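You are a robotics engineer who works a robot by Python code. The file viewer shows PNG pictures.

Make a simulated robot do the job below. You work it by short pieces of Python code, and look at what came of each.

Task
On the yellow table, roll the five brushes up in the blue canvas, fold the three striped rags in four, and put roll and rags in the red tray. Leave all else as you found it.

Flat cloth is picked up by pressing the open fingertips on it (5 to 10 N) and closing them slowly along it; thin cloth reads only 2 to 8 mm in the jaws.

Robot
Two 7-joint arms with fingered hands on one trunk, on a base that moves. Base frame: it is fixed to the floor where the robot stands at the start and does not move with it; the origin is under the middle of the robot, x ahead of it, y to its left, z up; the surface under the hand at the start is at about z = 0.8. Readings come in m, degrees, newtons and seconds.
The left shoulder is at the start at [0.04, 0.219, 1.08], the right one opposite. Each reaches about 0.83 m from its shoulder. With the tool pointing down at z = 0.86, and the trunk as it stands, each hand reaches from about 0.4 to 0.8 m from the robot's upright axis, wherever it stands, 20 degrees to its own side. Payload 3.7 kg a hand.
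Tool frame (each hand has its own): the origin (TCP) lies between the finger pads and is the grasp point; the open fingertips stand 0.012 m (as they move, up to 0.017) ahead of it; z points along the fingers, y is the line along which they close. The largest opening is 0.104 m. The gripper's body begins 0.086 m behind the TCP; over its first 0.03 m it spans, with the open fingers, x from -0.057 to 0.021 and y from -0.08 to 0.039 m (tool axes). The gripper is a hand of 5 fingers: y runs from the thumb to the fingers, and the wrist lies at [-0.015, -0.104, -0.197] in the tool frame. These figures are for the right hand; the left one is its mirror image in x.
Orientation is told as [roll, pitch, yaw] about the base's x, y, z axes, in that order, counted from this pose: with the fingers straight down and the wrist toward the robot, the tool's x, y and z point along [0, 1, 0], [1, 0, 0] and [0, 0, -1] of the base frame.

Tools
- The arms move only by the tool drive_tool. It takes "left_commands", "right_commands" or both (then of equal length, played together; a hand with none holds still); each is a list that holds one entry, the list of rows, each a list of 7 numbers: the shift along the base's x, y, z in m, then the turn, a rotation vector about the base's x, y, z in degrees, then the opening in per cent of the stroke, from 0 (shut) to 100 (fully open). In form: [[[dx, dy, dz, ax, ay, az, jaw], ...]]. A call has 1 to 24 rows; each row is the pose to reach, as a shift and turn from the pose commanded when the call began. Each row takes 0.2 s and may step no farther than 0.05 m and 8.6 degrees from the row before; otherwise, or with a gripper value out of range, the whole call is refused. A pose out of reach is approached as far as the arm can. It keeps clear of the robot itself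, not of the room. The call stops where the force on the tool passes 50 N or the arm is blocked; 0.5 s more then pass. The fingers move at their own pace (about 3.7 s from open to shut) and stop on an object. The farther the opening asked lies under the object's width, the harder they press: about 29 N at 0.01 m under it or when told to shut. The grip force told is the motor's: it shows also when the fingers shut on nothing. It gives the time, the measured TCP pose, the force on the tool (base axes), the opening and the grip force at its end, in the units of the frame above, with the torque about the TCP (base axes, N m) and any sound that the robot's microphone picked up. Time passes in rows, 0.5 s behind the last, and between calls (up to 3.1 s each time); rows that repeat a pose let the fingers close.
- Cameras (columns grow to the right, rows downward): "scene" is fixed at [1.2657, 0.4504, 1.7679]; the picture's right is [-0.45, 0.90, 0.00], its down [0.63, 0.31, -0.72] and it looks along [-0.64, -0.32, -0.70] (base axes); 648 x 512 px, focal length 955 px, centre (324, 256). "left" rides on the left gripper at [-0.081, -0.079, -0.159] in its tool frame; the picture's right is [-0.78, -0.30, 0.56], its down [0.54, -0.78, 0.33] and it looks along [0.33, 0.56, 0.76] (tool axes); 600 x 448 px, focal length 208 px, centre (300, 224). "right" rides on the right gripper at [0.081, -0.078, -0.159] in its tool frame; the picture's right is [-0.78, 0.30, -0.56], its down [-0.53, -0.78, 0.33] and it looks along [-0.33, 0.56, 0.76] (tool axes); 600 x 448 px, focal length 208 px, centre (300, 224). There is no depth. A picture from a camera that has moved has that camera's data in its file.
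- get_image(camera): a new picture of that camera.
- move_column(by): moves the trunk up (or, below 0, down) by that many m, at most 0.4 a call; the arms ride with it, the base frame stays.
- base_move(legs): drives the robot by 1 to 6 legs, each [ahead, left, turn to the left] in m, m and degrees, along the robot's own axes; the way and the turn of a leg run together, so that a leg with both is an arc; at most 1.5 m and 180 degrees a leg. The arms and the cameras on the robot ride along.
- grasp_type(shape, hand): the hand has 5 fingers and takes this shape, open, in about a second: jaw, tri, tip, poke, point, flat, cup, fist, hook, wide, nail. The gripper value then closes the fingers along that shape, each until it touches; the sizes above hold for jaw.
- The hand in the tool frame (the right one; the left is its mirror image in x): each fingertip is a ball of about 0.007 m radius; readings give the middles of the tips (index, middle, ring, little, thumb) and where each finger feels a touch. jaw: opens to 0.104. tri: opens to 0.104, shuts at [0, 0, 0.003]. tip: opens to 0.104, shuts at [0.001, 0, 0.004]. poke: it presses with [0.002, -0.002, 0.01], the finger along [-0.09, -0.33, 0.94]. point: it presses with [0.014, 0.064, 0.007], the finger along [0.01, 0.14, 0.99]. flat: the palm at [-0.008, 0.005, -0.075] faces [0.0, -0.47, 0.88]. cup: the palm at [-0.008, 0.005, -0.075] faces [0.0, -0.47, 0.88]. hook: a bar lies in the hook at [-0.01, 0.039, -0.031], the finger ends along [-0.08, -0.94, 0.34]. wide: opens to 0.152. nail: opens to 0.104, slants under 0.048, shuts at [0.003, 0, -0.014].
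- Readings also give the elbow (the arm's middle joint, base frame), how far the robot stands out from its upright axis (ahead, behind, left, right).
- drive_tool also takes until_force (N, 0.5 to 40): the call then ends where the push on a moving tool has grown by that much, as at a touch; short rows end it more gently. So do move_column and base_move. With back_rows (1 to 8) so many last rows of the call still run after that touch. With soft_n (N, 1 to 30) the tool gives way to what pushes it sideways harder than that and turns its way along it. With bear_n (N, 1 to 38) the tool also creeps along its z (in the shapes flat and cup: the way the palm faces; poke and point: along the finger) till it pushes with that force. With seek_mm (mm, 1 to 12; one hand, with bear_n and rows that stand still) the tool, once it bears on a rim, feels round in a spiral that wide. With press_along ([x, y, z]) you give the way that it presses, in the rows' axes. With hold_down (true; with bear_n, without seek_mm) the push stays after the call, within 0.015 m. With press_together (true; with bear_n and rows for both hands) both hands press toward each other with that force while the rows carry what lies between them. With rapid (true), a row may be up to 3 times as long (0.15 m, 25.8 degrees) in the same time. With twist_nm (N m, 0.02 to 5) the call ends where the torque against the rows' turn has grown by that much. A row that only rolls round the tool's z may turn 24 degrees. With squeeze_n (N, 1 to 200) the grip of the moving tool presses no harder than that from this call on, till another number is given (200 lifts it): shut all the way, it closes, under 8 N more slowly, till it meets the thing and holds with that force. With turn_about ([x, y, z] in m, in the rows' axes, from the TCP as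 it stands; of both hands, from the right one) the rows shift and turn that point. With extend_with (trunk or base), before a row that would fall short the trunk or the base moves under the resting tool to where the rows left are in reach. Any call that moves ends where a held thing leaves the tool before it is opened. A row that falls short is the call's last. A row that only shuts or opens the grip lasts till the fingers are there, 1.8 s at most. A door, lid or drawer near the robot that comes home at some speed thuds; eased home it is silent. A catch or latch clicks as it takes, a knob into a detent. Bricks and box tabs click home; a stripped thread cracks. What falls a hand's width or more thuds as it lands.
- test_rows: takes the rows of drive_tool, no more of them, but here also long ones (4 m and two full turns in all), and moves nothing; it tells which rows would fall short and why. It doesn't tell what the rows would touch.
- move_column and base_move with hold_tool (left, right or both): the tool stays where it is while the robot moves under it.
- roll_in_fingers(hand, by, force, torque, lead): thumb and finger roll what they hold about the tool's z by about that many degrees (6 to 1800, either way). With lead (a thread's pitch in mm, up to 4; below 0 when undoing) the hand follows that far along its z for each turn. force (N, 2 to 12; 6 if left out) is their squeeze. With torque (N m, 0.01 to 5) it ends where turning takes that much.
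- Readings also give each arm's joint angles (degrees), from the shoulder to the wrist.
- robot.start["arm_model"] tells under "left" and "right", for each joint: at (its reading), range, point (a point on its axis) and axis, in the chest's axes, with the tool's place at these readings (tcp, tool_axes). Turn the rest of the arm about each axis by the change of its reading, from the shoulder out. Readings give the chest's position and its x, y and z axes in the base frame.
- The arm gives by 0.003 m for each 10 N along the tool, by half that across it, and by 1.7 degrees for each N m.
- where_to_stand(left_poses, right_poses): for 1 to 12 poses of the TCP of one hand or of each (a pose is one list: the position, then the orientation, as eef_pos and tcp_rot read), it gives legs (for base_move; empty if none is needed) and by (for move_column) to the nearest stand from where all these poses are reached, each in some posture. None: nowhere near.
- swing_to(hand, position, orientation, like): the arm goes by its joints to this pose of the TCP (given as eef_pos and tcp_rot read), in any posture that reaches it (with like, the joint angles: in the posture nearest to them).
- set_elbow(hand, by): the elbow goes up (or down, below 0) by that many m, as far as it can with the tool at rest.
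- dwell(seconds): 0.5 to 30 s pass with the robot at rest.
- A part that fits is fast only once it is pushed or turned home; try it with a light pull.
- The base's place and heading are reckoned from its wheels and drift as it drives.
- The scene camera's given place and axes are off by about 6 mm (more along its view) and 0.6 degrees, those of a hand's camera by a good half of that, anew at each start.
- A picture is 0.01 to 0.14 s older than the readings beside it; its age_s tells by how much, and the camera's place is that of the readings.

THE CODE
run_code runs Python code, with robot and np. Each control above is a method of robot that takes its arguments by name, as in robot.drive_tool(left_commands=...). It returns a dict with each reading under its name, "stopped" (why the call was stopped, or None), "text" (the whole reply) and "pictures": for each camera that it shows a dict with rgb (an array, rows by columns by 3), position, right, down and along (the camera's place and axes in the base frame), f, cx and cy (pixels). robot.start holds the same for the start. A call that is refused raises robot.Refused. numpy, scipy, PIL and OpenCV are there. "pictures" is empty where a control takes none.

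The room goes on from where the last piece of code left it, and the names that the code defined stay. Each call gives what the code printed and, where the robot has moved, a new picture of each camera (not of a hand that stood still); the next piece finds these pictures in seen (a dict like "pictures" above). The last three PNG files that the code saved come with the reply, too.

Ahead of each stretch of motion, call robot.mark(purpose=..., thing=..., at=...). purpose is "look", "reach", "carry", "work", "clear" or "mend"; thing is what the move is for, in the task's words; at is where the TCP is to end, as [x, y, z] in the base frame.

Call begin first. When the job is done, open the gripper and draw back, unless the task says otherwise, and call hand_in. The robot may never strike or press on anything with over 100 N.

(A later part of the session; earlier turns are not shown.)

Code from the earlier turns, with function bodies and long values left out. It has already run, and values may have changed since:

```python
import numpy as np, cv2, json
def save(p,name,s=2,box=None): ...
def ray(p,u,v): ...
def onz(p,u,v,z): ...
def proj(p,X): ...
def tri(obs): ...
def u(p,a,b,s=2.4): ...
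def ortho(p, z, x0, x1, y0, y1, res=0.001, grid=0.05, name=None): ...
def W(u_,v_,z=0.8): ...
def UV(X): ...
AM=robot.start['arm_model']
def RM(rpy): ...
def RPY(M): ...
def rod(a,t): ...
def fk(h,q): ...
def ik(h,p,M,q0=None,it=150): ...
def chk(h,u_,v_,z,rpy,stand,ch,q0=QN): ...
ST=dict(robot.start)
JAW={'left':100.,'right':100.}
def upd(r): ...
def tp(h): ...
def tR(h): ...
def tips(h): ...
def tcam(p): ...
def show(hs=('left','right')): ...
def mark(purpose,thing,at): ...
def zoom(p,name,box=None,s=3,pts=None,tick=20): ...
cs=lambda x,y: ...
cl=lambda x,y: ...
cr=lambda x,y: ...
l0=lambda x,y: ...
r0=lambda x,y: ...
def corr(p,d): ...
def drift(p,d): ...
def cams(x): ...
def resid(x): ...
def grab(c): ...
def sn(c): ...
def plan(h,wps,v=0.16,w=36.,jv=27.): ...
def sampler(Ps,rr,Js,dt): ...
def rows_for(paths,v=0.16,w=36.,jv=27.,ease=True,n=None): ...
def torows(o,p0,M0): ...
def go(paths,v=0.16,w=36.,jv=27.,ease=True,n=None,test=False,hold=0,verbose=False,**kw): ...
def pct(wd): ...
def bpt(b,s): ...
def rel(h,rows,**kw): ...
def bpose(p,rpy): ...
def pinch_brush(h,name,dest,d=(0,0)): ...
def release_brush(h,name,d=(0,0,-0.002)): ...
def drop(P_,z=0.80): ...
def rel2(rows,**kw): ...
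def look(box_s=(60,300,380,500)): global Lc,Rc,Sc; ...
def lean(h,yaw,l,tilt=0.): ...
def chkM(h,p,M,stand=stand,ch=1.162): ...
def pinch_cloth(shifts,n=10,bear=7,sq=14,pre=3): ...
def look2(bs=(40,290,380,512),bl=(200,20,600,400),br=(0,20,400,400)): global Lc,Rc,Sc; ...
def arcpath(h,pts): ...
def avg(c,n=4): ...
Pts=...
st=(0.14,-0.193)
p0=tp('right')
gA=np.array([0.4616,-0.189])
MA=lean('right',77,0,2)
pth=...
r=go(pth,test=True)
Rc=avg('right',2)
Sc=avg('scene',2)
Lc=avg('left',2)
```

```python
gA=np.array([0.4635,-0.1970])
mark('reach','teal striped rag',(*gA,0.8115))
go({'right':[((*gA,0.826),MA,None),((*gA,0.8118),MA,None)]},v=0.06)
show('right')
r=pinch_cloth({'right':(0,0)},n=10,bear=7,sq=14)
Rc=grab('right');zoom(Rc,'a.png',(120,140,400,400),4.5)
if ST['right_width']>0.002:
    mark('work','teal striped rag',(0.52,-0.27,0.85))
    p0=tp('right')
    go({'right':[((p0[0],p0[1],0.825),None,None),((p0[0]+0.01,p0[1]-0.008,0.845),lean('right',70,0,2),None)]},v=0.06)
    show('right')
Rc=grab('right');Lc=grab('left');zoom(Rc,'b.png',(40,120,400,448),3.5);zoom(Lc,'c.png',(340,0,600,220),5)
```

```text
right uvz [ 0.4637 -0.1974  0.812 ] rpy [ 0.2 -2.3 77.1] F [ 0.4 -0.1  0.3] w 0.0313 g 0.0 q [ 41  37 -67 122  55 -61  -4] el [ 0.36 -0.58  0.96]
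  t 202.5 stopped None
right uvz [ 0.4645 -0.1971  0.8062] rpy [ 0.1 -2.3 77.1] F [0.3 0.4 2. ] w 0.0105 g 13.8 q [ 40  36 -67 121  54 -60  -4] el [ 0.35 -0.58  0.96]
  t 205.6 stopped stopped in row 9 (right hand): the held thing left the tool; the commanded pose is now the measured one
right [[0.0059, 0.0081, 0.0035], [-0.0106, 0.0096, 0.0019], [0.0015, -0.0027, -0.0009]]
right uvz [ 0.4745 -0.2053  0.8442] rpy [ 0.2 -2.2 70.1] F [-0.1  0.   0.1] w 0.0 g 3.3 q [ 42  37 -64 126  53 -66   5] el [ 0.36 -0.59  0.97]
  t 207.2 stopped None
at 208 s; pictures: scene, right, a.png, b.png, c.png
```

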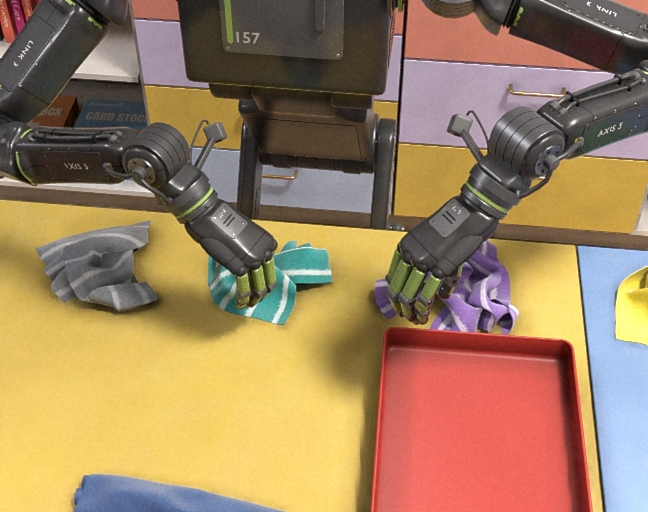

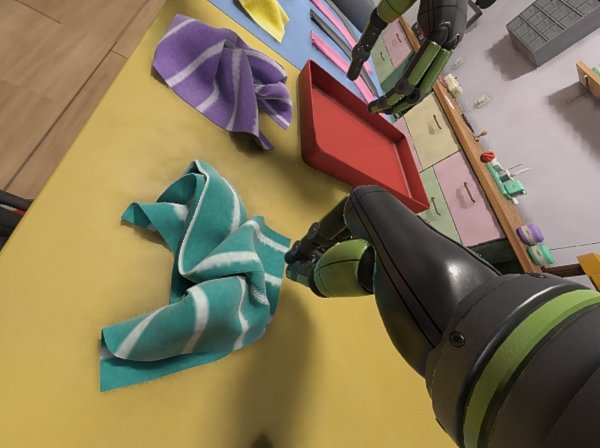

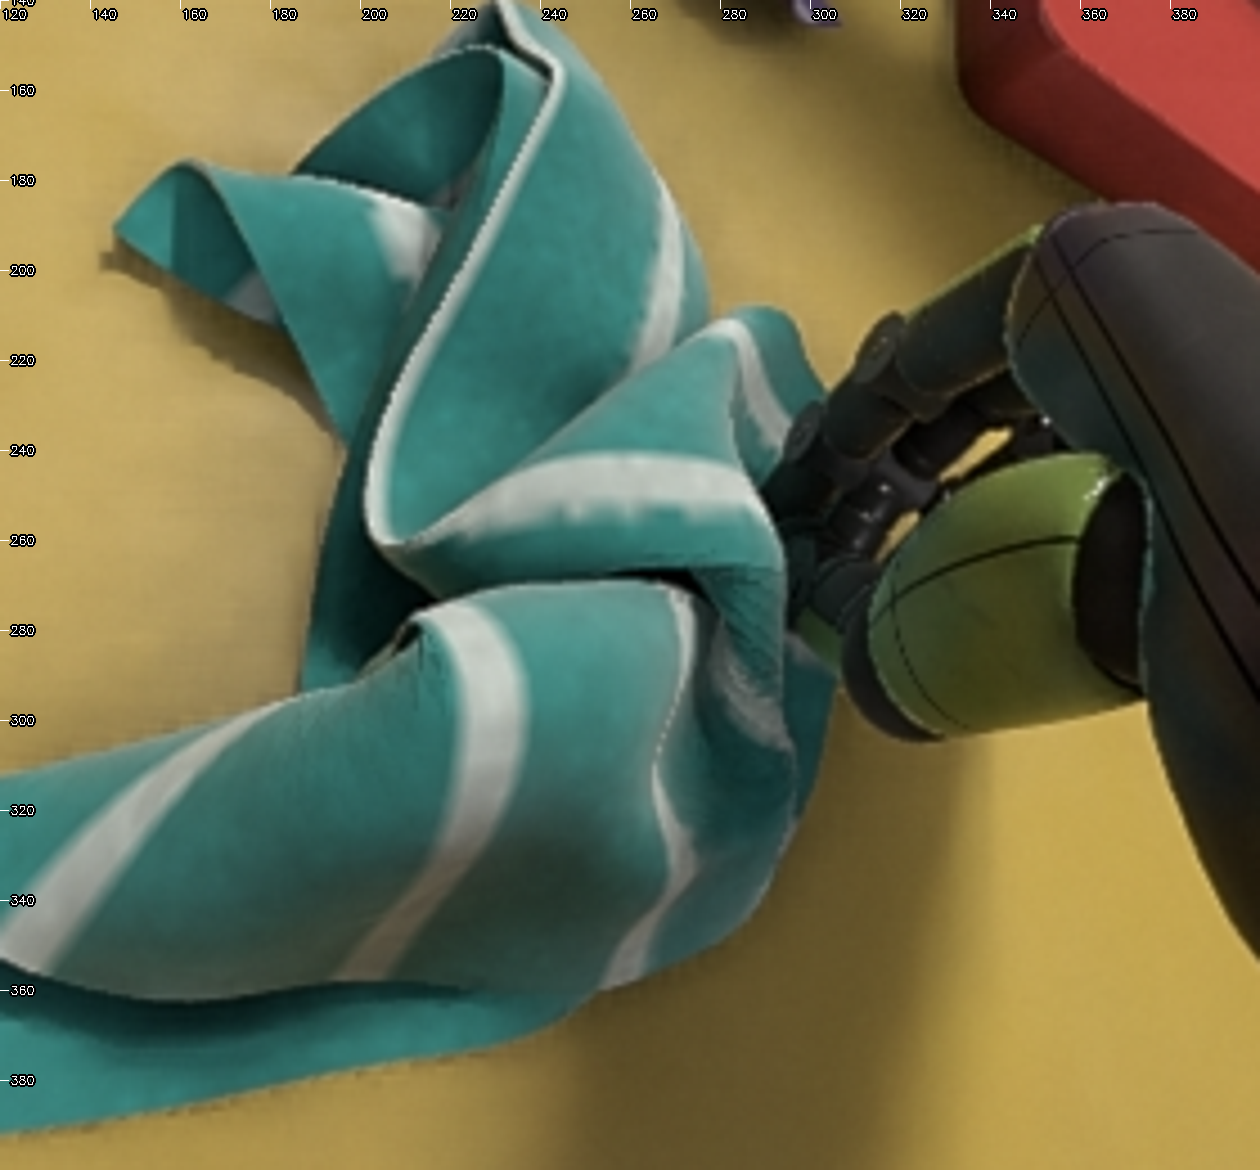

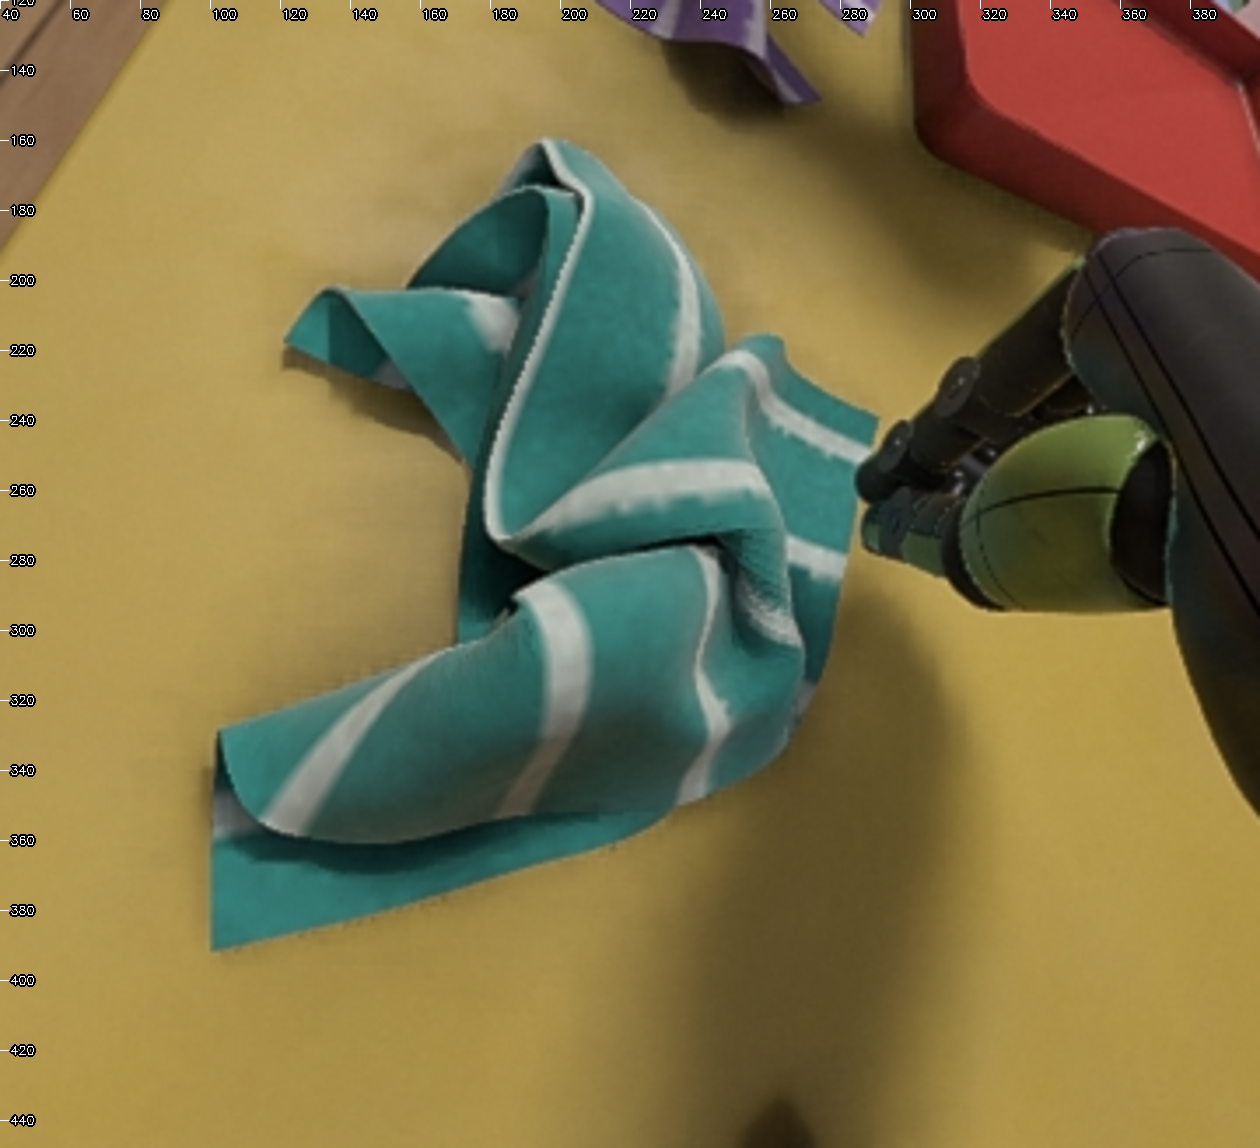

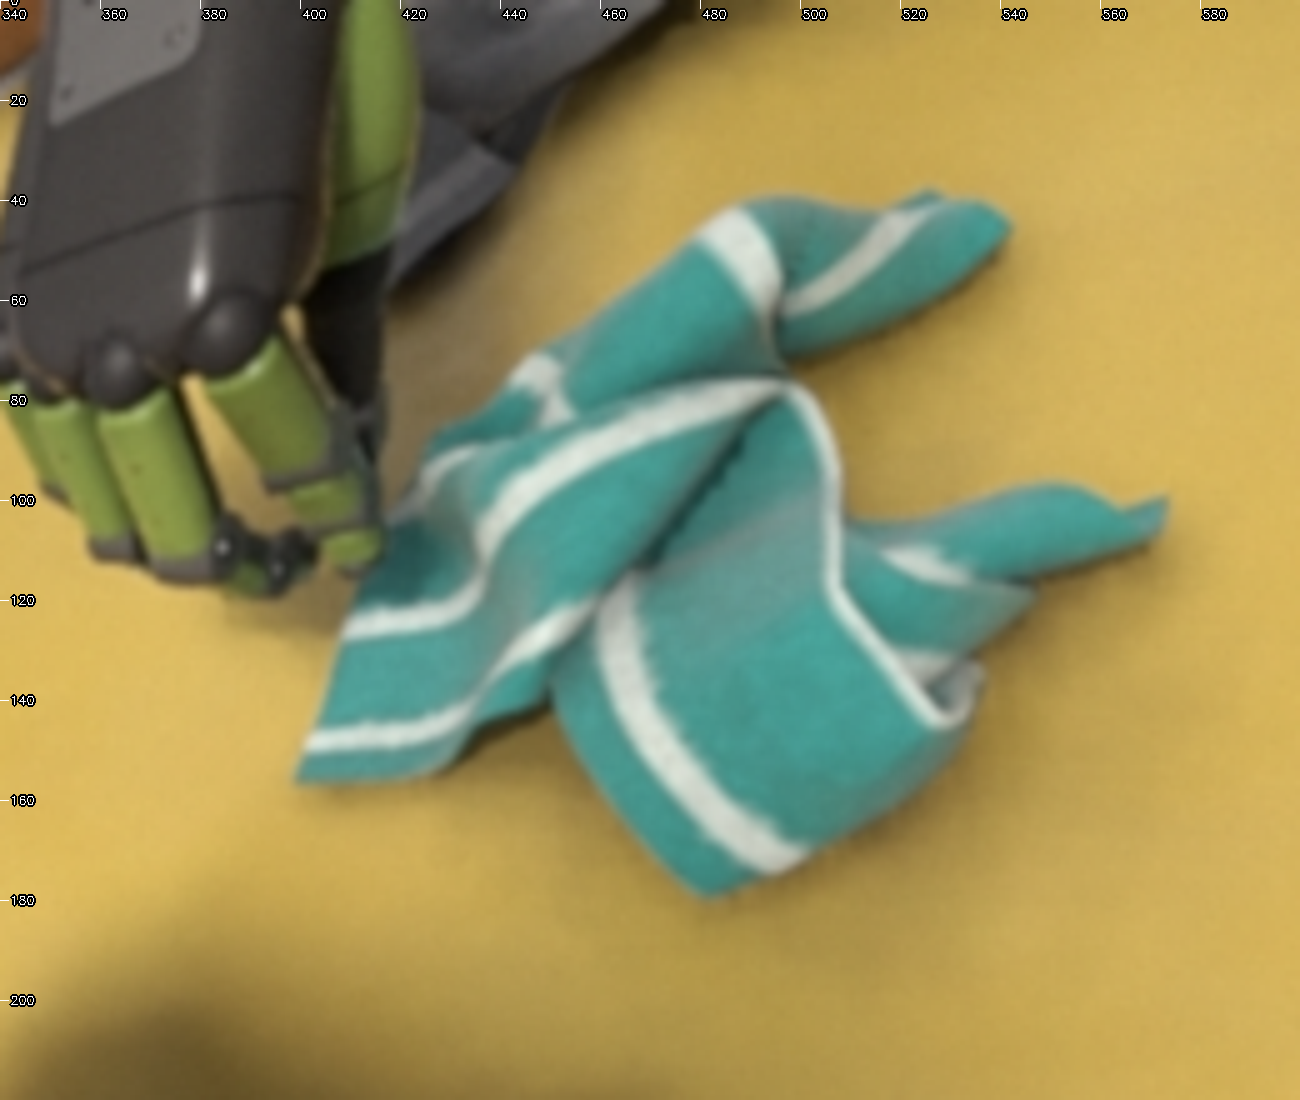

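```python
Lc=avg('left',3)
A=onz(Lc,399,156.5,0.80);e1=onz(Lc,426,155.5,0.80)-A;e2=onz(Lc,409,125,0.80)-A
e1/=np.linalg.norm(e1);e2/=np.linalg.norm(e2)
print(A,np.degrees(np.arctan2(e1[1],e1[0])),np.degrees(np.arctan2(e2[1],e2[0])))
gA=(A+0.030*e1+0.020*e2)[:2]-[0.004,0]
yawA=np.degrees(np.arctan2(-e1[1],-e1[0]));MA=lean('left',yawA,0,1)
print(gA,yawA,chkM('left',(*gA,0.812),MA,st))
pth={'left':[((0.50,-0.05,0.915),lean('left',-38,2),pct(0.035)),((gA[0]+0.005,gA[1]+0.01,0.875),MA,pct(0.030)),((*gA,0.85),MA,pct(0.030))],
     'right':[((0.49,-0.30,0.885),lean('right',65,0),pct(0.015)),((0.50,-0.38,0.90),lean('right',58,0),pct(0.03)),((0.50,-0.39,0.90),lean('right',55,0),pct(0.035))]}
r=go(pth,test=True)
if 'every row' in r['text']:
    mark('mend','teal striped rag',(*gA,0.8115))
    go(pth);show()
    Lc=avg('left',2);Sc=avg('scene',2);Rc=avg('right',2)
    zoom(Lc,'a.png',(240,170,480,400),5,pts=np.r_[tips('left'),drop(tips('left'))],tick=10)
    zoom(Sc,'b.png',(200,220,350,340),8,pts=np.r_[tips('left'),drop(tips('left'))],tick=10)
```

```text
[ 0.49289468 -0.15760986  0.8       ] 166.70004550689492 -101.44991285299596
[ 0.45572908 -0.17031037] -13.299954493105064 ok 0.000 [ 47  28 -88 133  11 -96  81] el [0.39 0.16 0.97]
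10 rows: every row is in reach
left fingertips at the last pose, as now bent (base frame): [[0.513, -0.013, 0.847], [0.511, 0.004, 0.847], [0.51, 0.021, 0.851], [0.51, 0.036, 0.863], [0.458, -0.012, 0.847]]
right fingertips at the last pose, as now bent (base frame): [[0.595, -0.199, 0.896], [0.612, -0.202, 0.896], [0.627, -0.207, 0.901], [0.642, -0.209, 0.913], [0.6, -0.209, 0.897]]
left uvz [ 0.4552 -0.1704  0.8504] rpy [  0.3  -1.1 -13.6] F [0.  0.4 0.3] w 0.0308 g 0.1 q [  39   24  -74  137   10 -106   69] el [0.37 0.14 0.93]
right uvz [ 0.5008 -0.3895  0.9008] rpy [-0.3  0.2 55. ] F [0.1 0.1 0.3] w 0.0343 g 0.1 q [ 40  71 -48 131  76 -58  -2] el [ 0.26 -0.71  1.08]
  t 215.1 stopped None
at 215 s; pictures: scene, right, left, a.png, b.png
```

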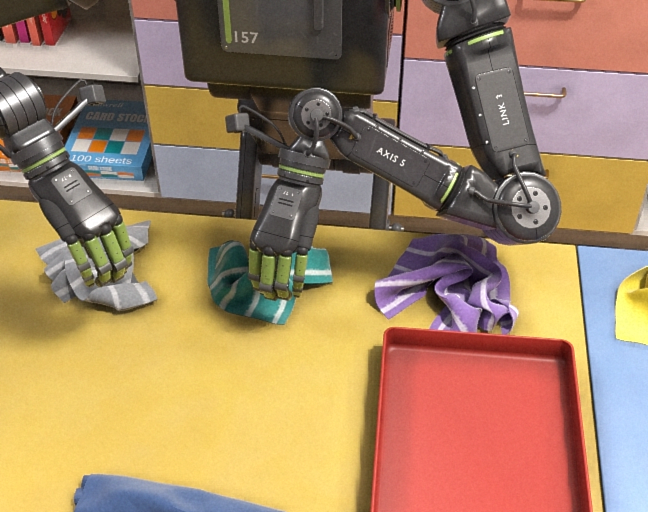

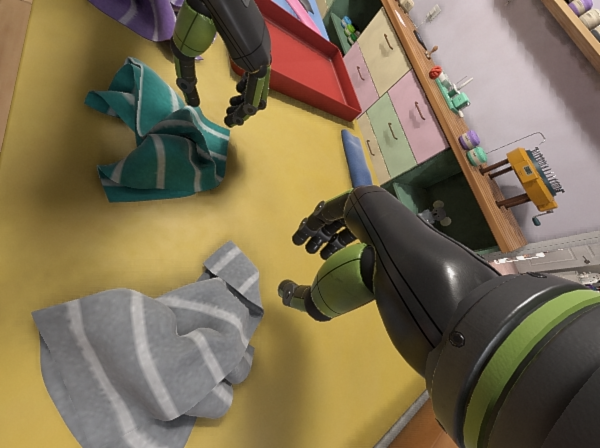

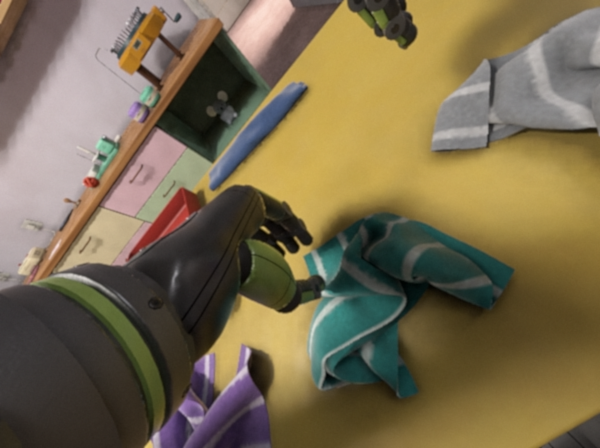

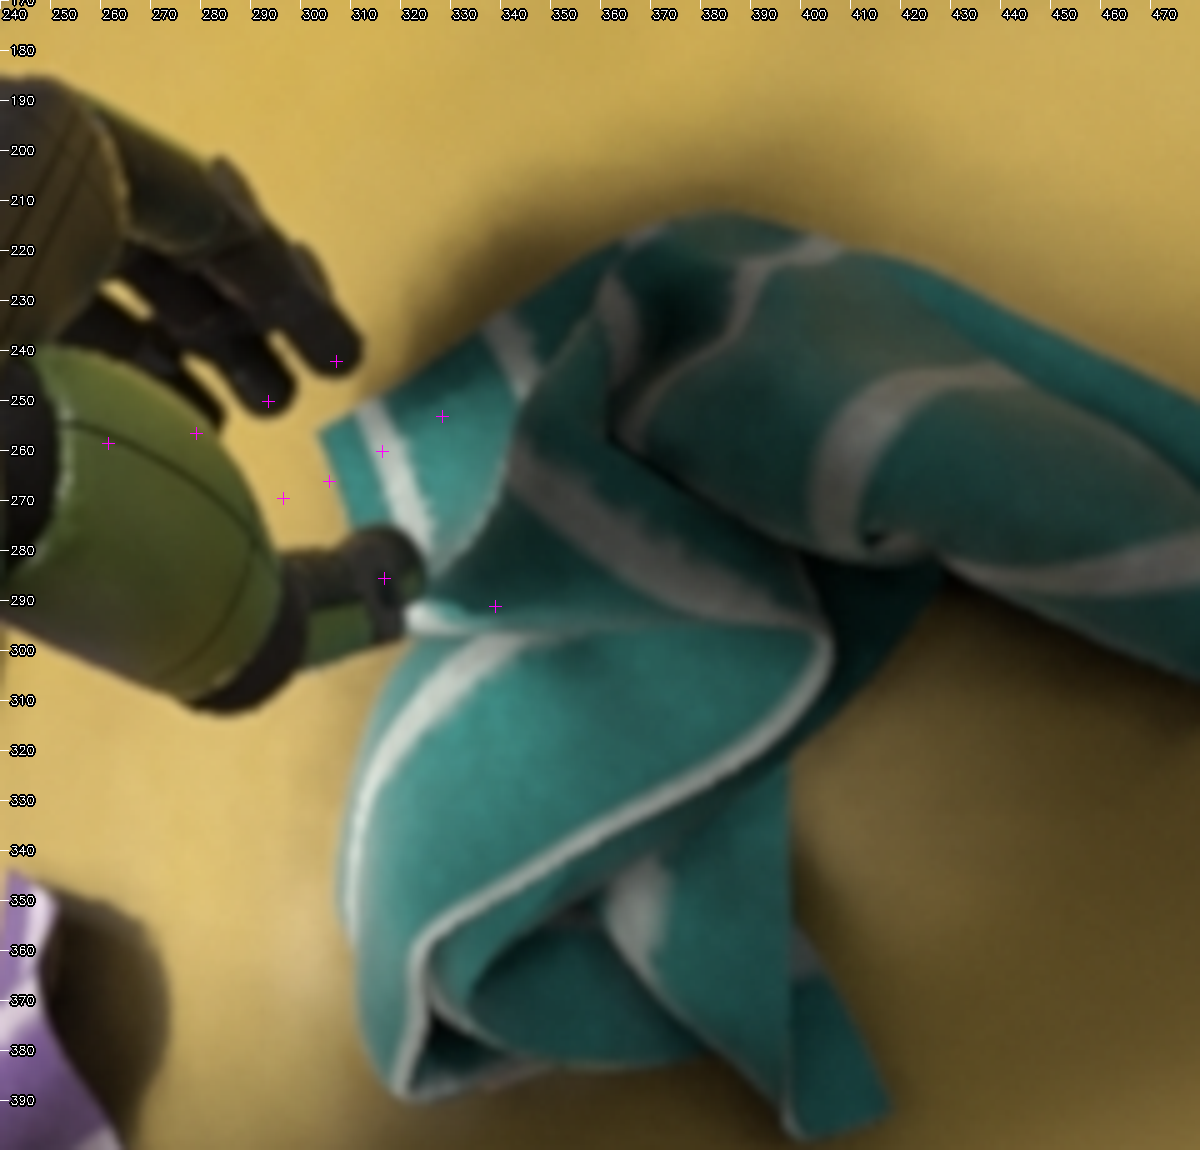

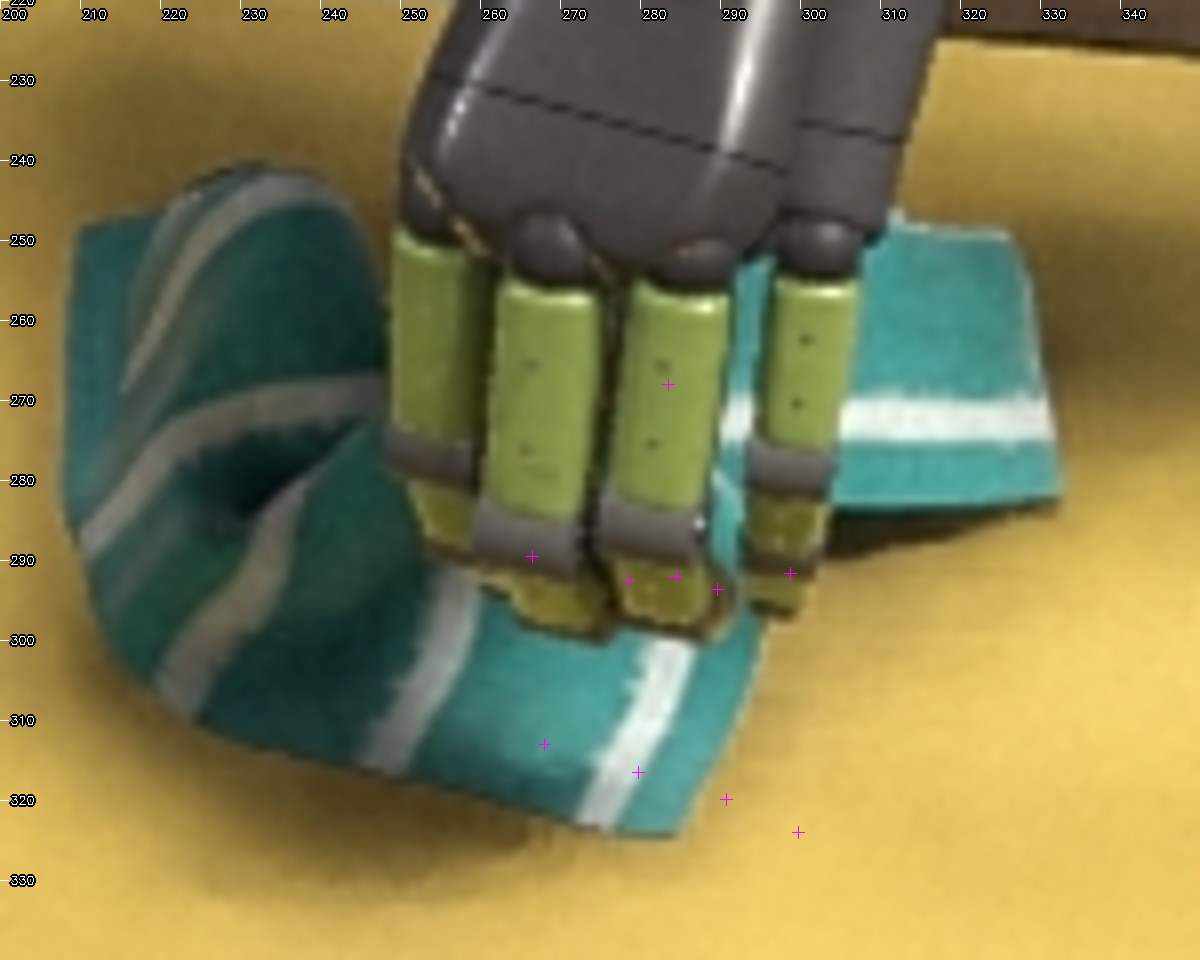

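```python
def pinch2(shifts,n=10,bear=7,sq=14,pre=3):
    rows={};J0={h:JAW[h] for h in shifts}
    for h,s in shifts.items():
        j=JAW[h];s=np.array(s,float)
        rows[h]=[(0,0,0,j)]*pre+[(s[0]*k/n,s[1]*k/n,0,j*(1-k/n)) for k in range(1,n+1)]+[(s[0],s[1],0,0)]
    r=rel2(rows,bear_n=bear,squeeze_n=sq)
    if r['stopped']:
        print('stop:',r['stopped']);show(list(shifts))
        r=rel2({h:[(0,0,0,0)]*4 for h in shifts},bear_n=bear,squeeze_n=sq)
    show(list(shifts))
    for h in shifts: print(h,np.array(ST[h+'_fingertips'])[[0,1,4]].tolist())
    return r
mark('reach','teal striped rag',(0.459,-0.171,0.8115))
upd(robot.set_elbow(hand='left',by=0.06));show('left')
gA=np.array([0.459,-0.171])
go({'left':[((*gA,0.826),MA,None),((*gA,0.8118),MA,None)]},v=0.06)
show('left')
d=np.array([np.cos(np.radians(yawA)),np.sin(np.radians(yawA))])
r=pinch2({'left':-0.008*d},n=10,bear=7,sq=14)
Lc=grab('left');Rc=grab('right');zoom(Lc,'a.png',(220,170,480,400),4.6);zoom(Rc,'b.png',(70,40,290,220),5.5)
```

```text
left uvz [ 0.4554 -0.1702  0.8506] rpy [  0.2  -1.2 -13.5] F [0.1 0.2 0.3] w 0.0308 g 0.1 q [  54   26  -87  137   18 -102   83] el [0.41 0.15 0.99]
  t 216.2 stopped None
left uvz [ 0.4592 -0.17    0.8114] rpy [  0.1  -0.6 -13. ] F [0.4 0.4 0.4] w 0.0308 g 0.1 q [ 51  28 -91 132  13 -96  84] el [0.4  0.16 0.98]
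  t 217.6 stopped None
left uvz [ 0.4526 -0.1695  0.8092] rpy [ -0.1  -1.1 -13. ] F [1.5 0.2 8.6] w 0.0095 g 13.7 q [ 50  28 -92 133  11 -96  84] el [0.4  0.16 0.97]
  t 221.8 stopped None
left [[-0.006, 0.0107, 0.0031], [0.0107, 0.0102, 0.0031], [-0.0005, -0.0034, 0.0002]]
at 222 s; pictures: scene, left, a.png, b.png
```

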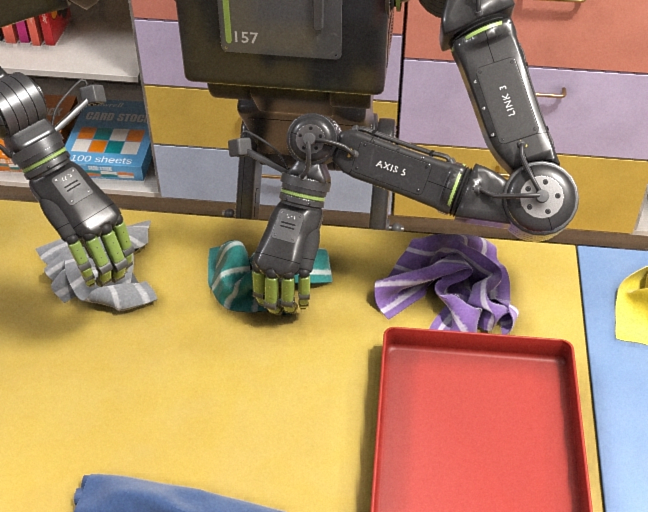

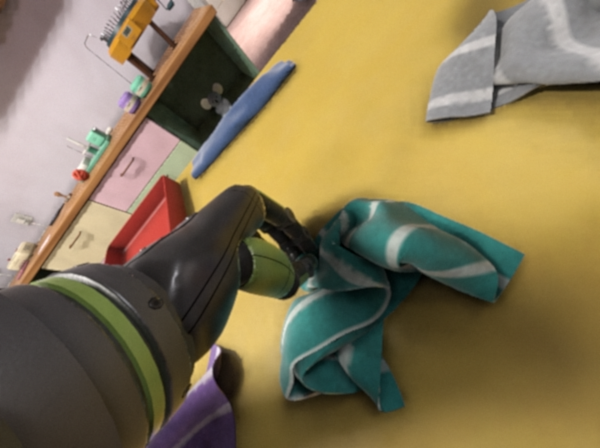

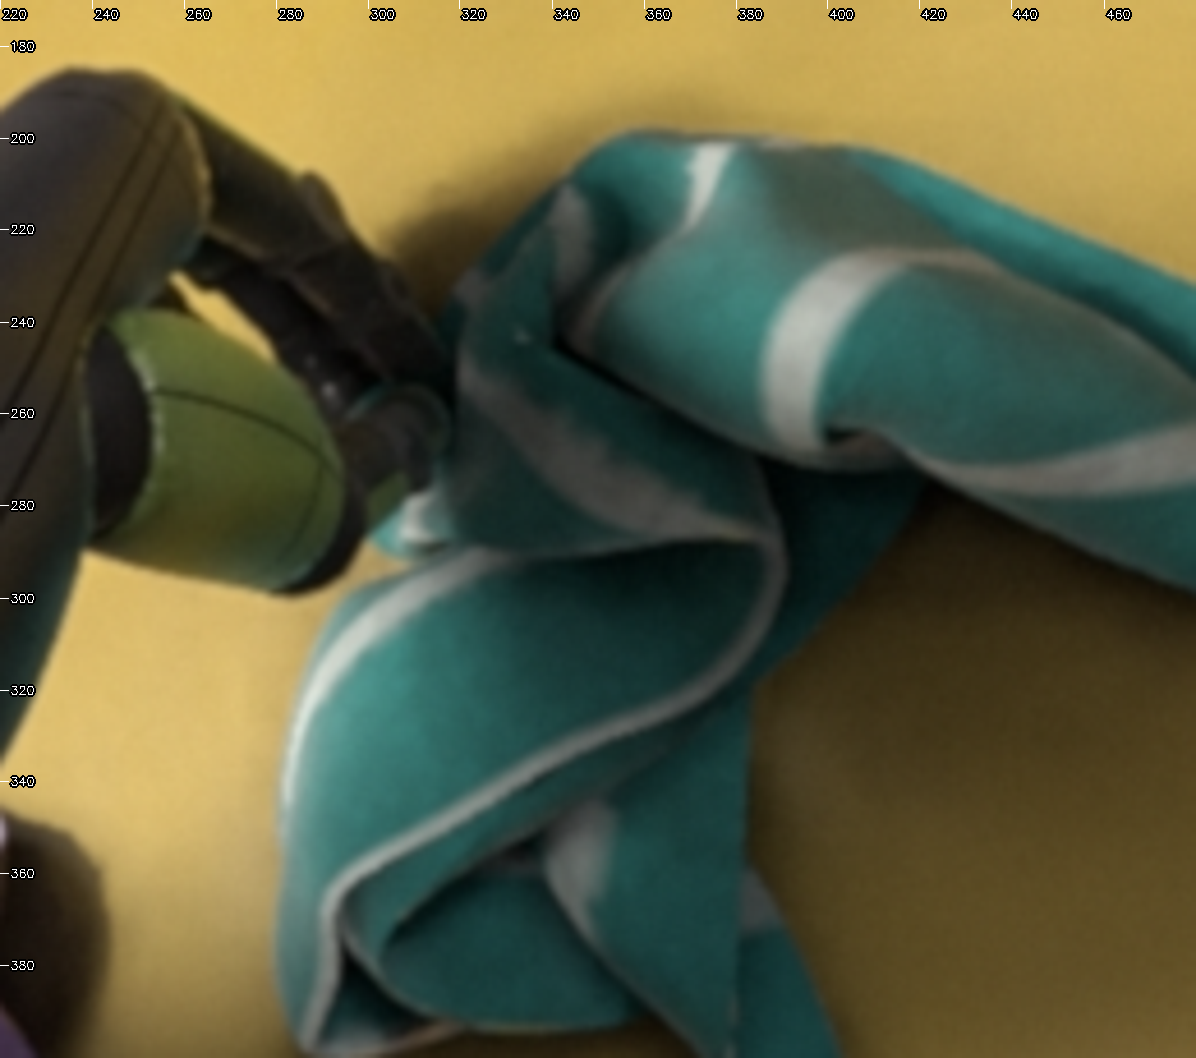

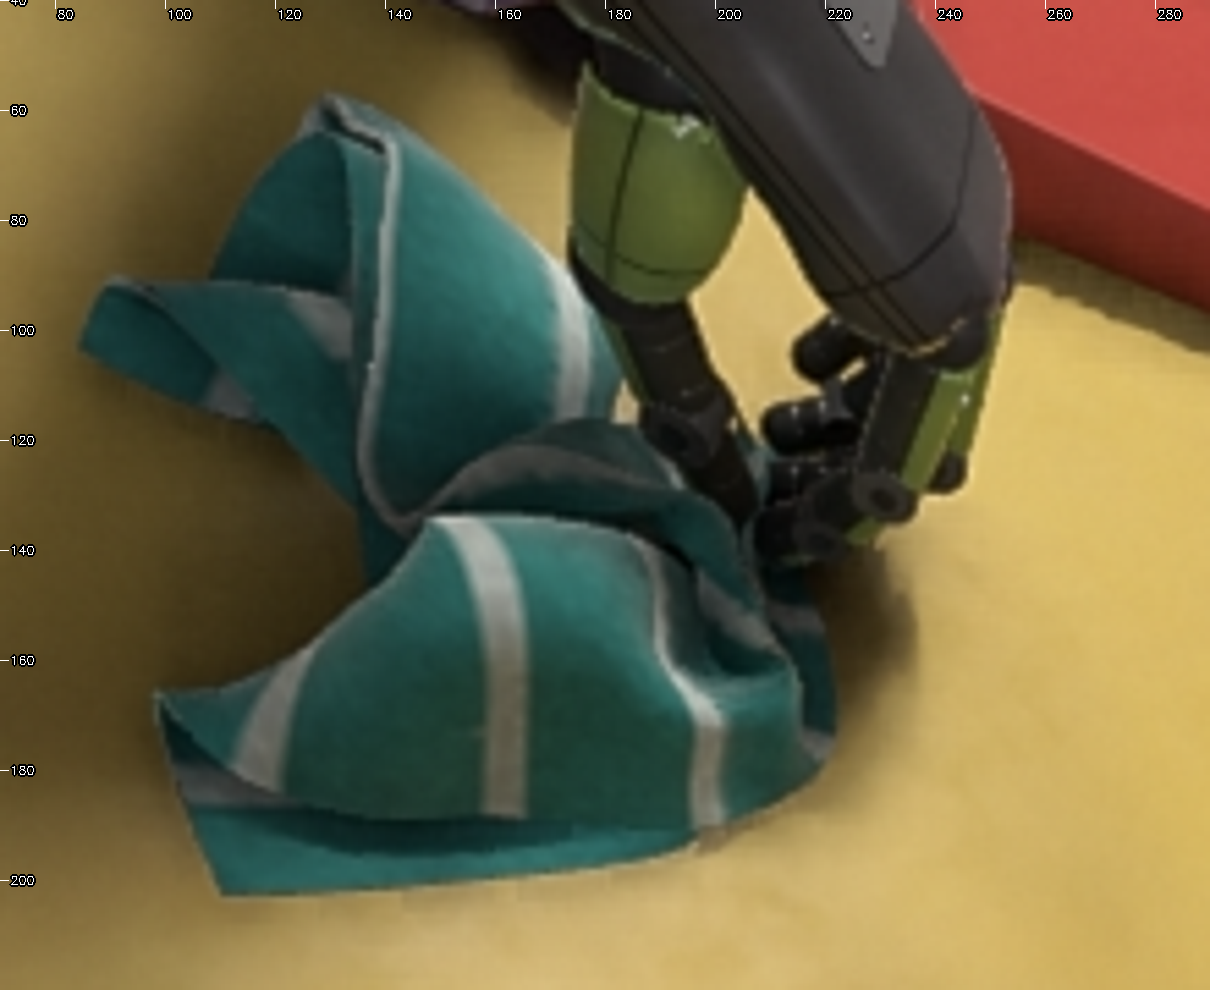

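```python
mark('work','teal striped rag',(0.56,-0.09,0.91))
p0=tp('left')
go({'left':[((p0[0],p0[1],0.822),None,None),((p0[0]+0.006,p0[1]+0.003,0.84),None,None)]},v=0.05)
show('left')
if ST['left_width']>0.002 and not ST['stopped']:
    go({'left':[((0.50,-0.14,0.89),lean('left',-14,0),None),((0.57,-0.085,0.91),lean('left',-15,0),None)]},v=0.10)
    show('left')
Lc=grab('left');Rc=grab('right');Sc=grab('scene')
zoom(Lc,'a.png',(220,150,560,448),3.6);zoom(Rc,'b.png',(60,0,340,240),4.5);zoom(Sc,'c.png',(180,200,420,400),5)
```

```text
left uvz [ 0.4572 -0.1655  0.8368] rpy [  0.1  -0.6 -13. ] F [0.2 0.3 0.4] w 0.0059 g 13.8 q [  52   28  -88  136   16 -100   82] el [0.4  0.16 0.98]
  t 223.3 stopped None
left uvz [ 0.5694 -0.0854  0.9091] rpy [ -0.4  -0.2 -15. ] F [0.1 0.2 0.2] w 0.0035 g 14.0 q [ 63  45 -71 127  42 -83  62] el [0.39 0.24 1.06]
  t 226.3 stopped None
at 226 s; pictures: scene, left, a.png, b.png, c.png
```

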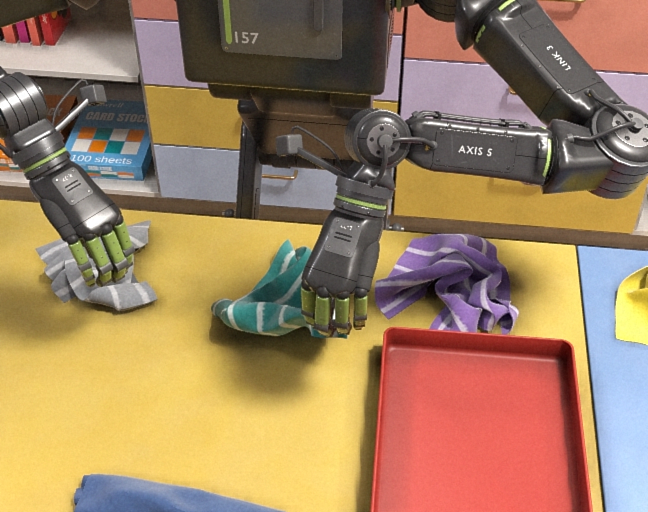

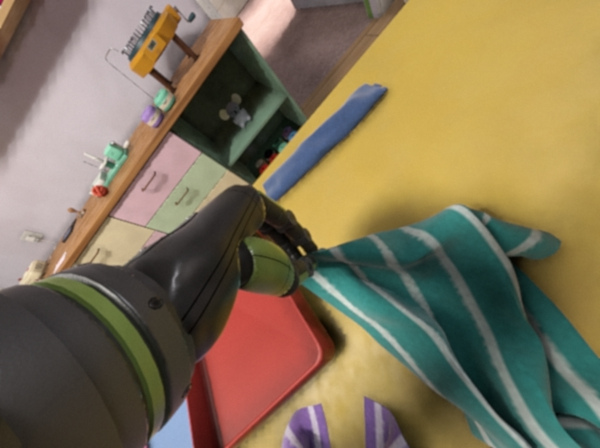

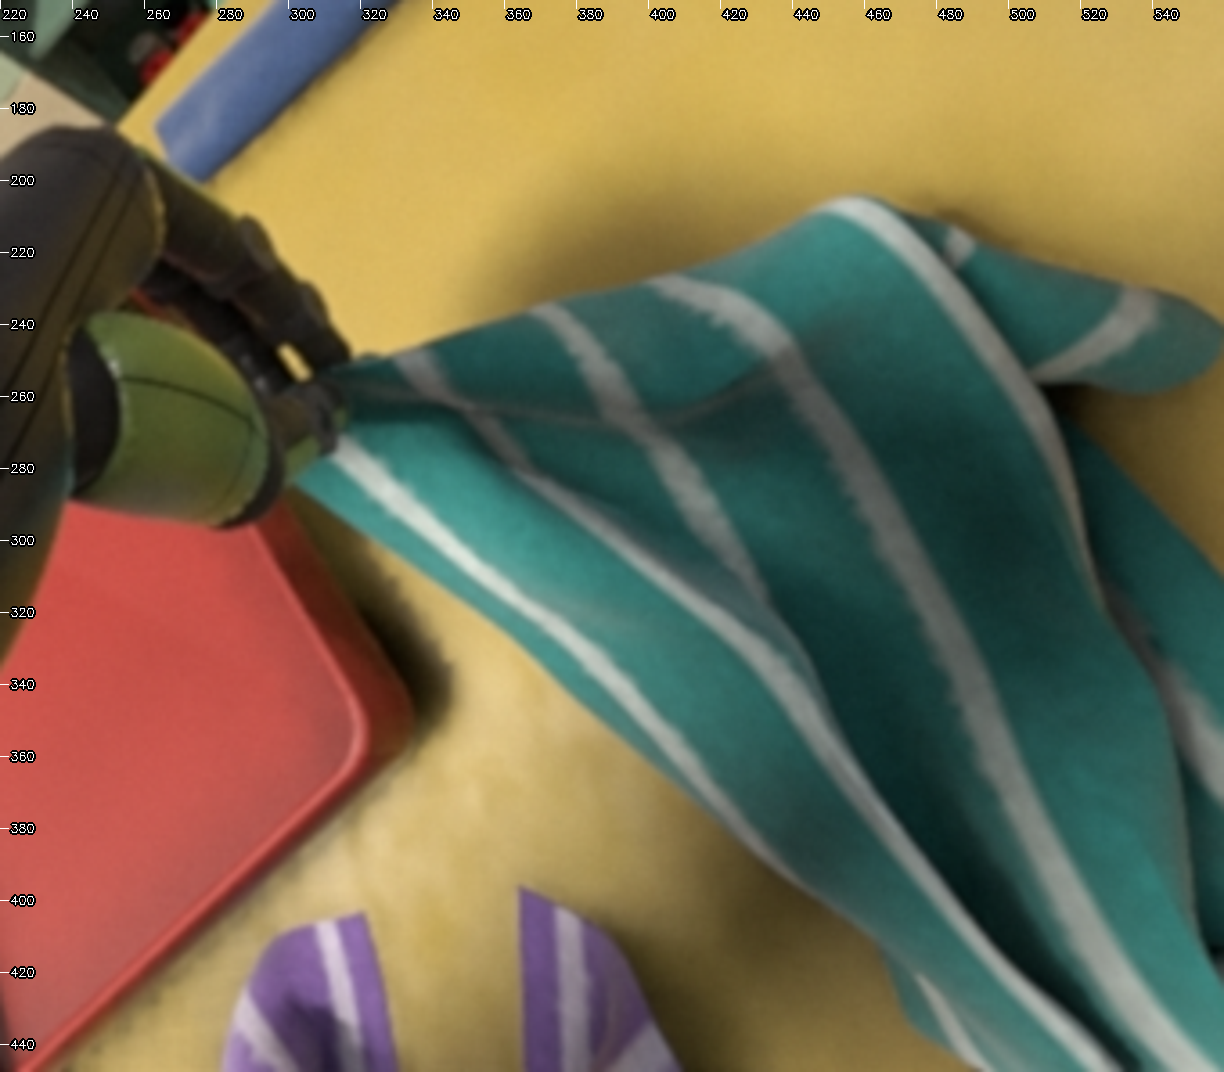

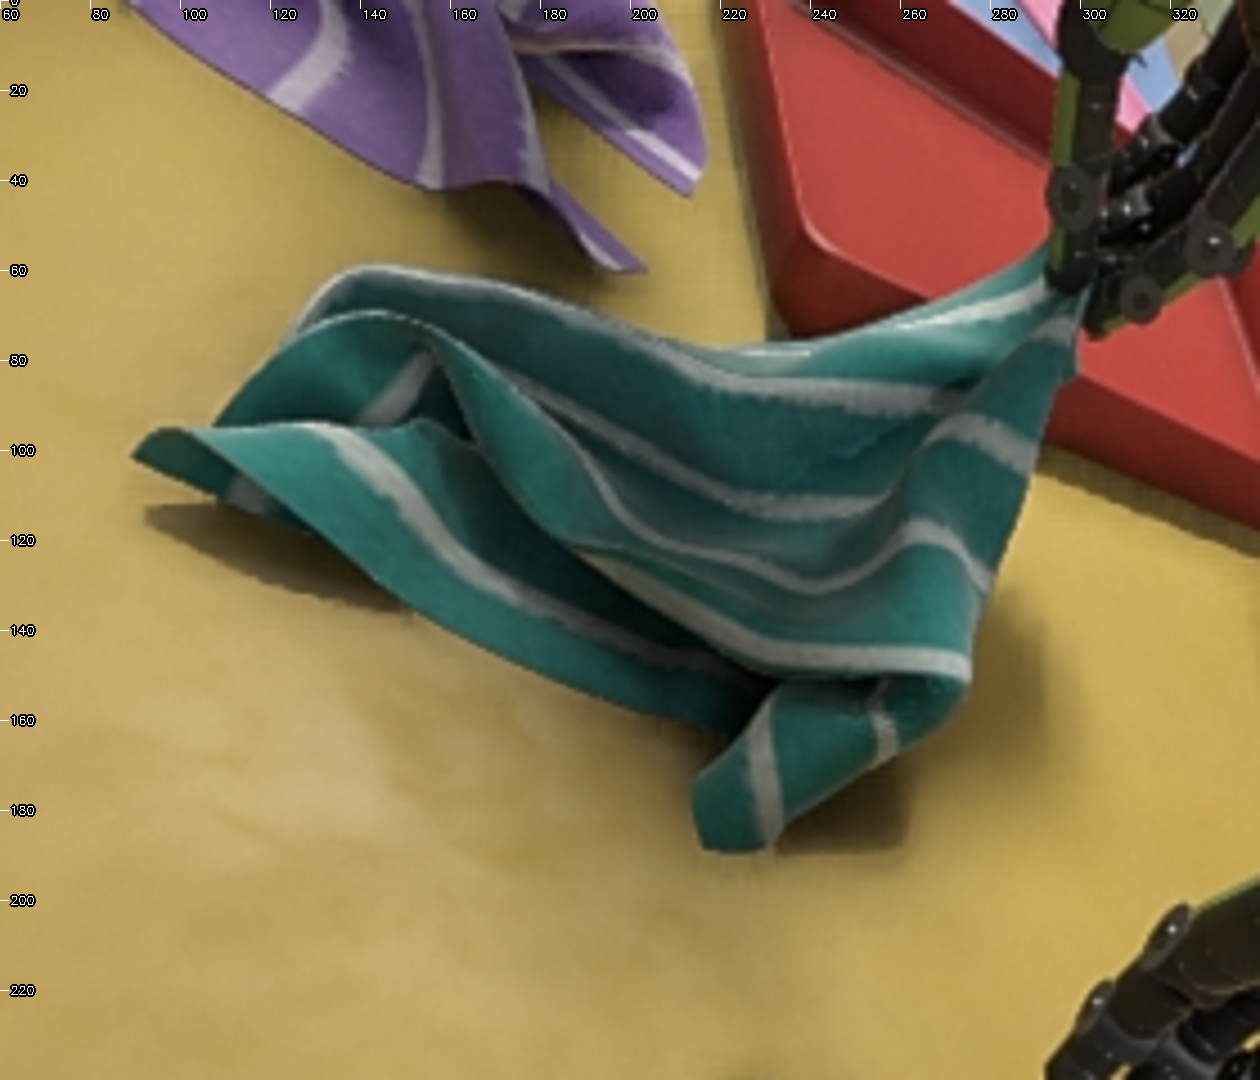

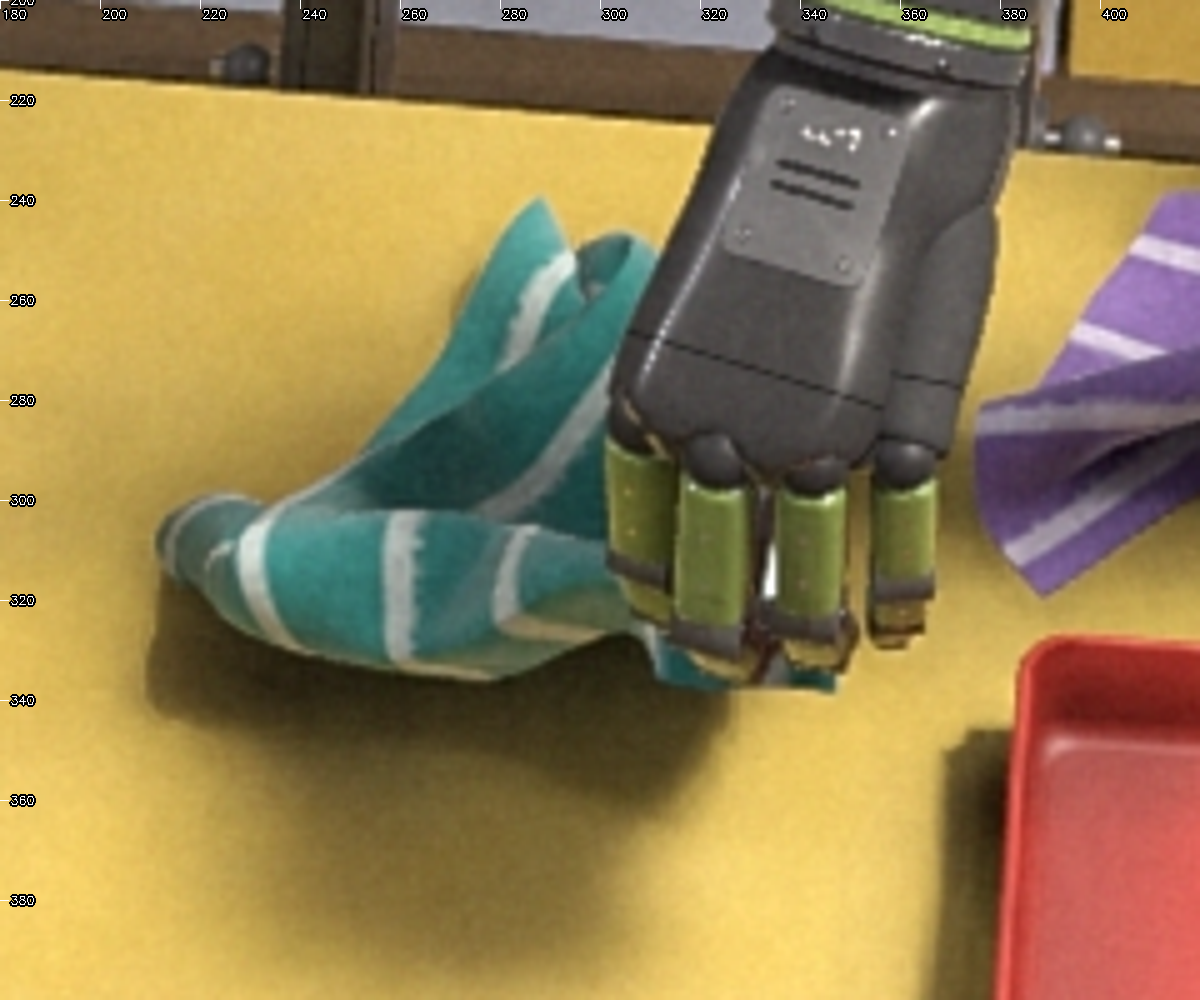

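```python
pth={'left':[((0.575,-0.10,1.00),lean('left',-17,10),None),((0.59,-0.11,1.08),lean('left',-20,22),None)]}
r=go(pth,test=True)
if 'every row' in r['text']:
    mark('work','teal striped rag',(0.59,-0.11,1.08))
    go(pth,v=0.12);show('left')
Lc=grab('left');Rc=grab('right');Sc=grab('scene')
zoom(Lc,'a.png',(220,150,560,448),3.6);zoom(Rc,'b.png',(100,0,440,240),3.8);zoom(Sc,'c.png',(180,160,420,400),5)
```

```text
7 rows: every row is in reach
left fingertips at the last pose, as now bent (base frame): [[0.604, 0.085, 1.079], [0.602, 0.102, 1.082], [0.597, 0.119, 1.085], [0.594, 0.132, 1.099], [0.591, 0.091, 1.078]]
left uvz [ 0.5903 -0.1104  1.0807] rpy [  8.1 -20.4 -21.5] F [0.2 0.3 0. ] w 0.0035 g 14.5 q [ 81  39 -63 134  42 -93  59] el [0.43 0.21 1.13]
  t 228.7 stopped None
at 230 s; pictures: scene, left, a.png, b.png, c.png
```

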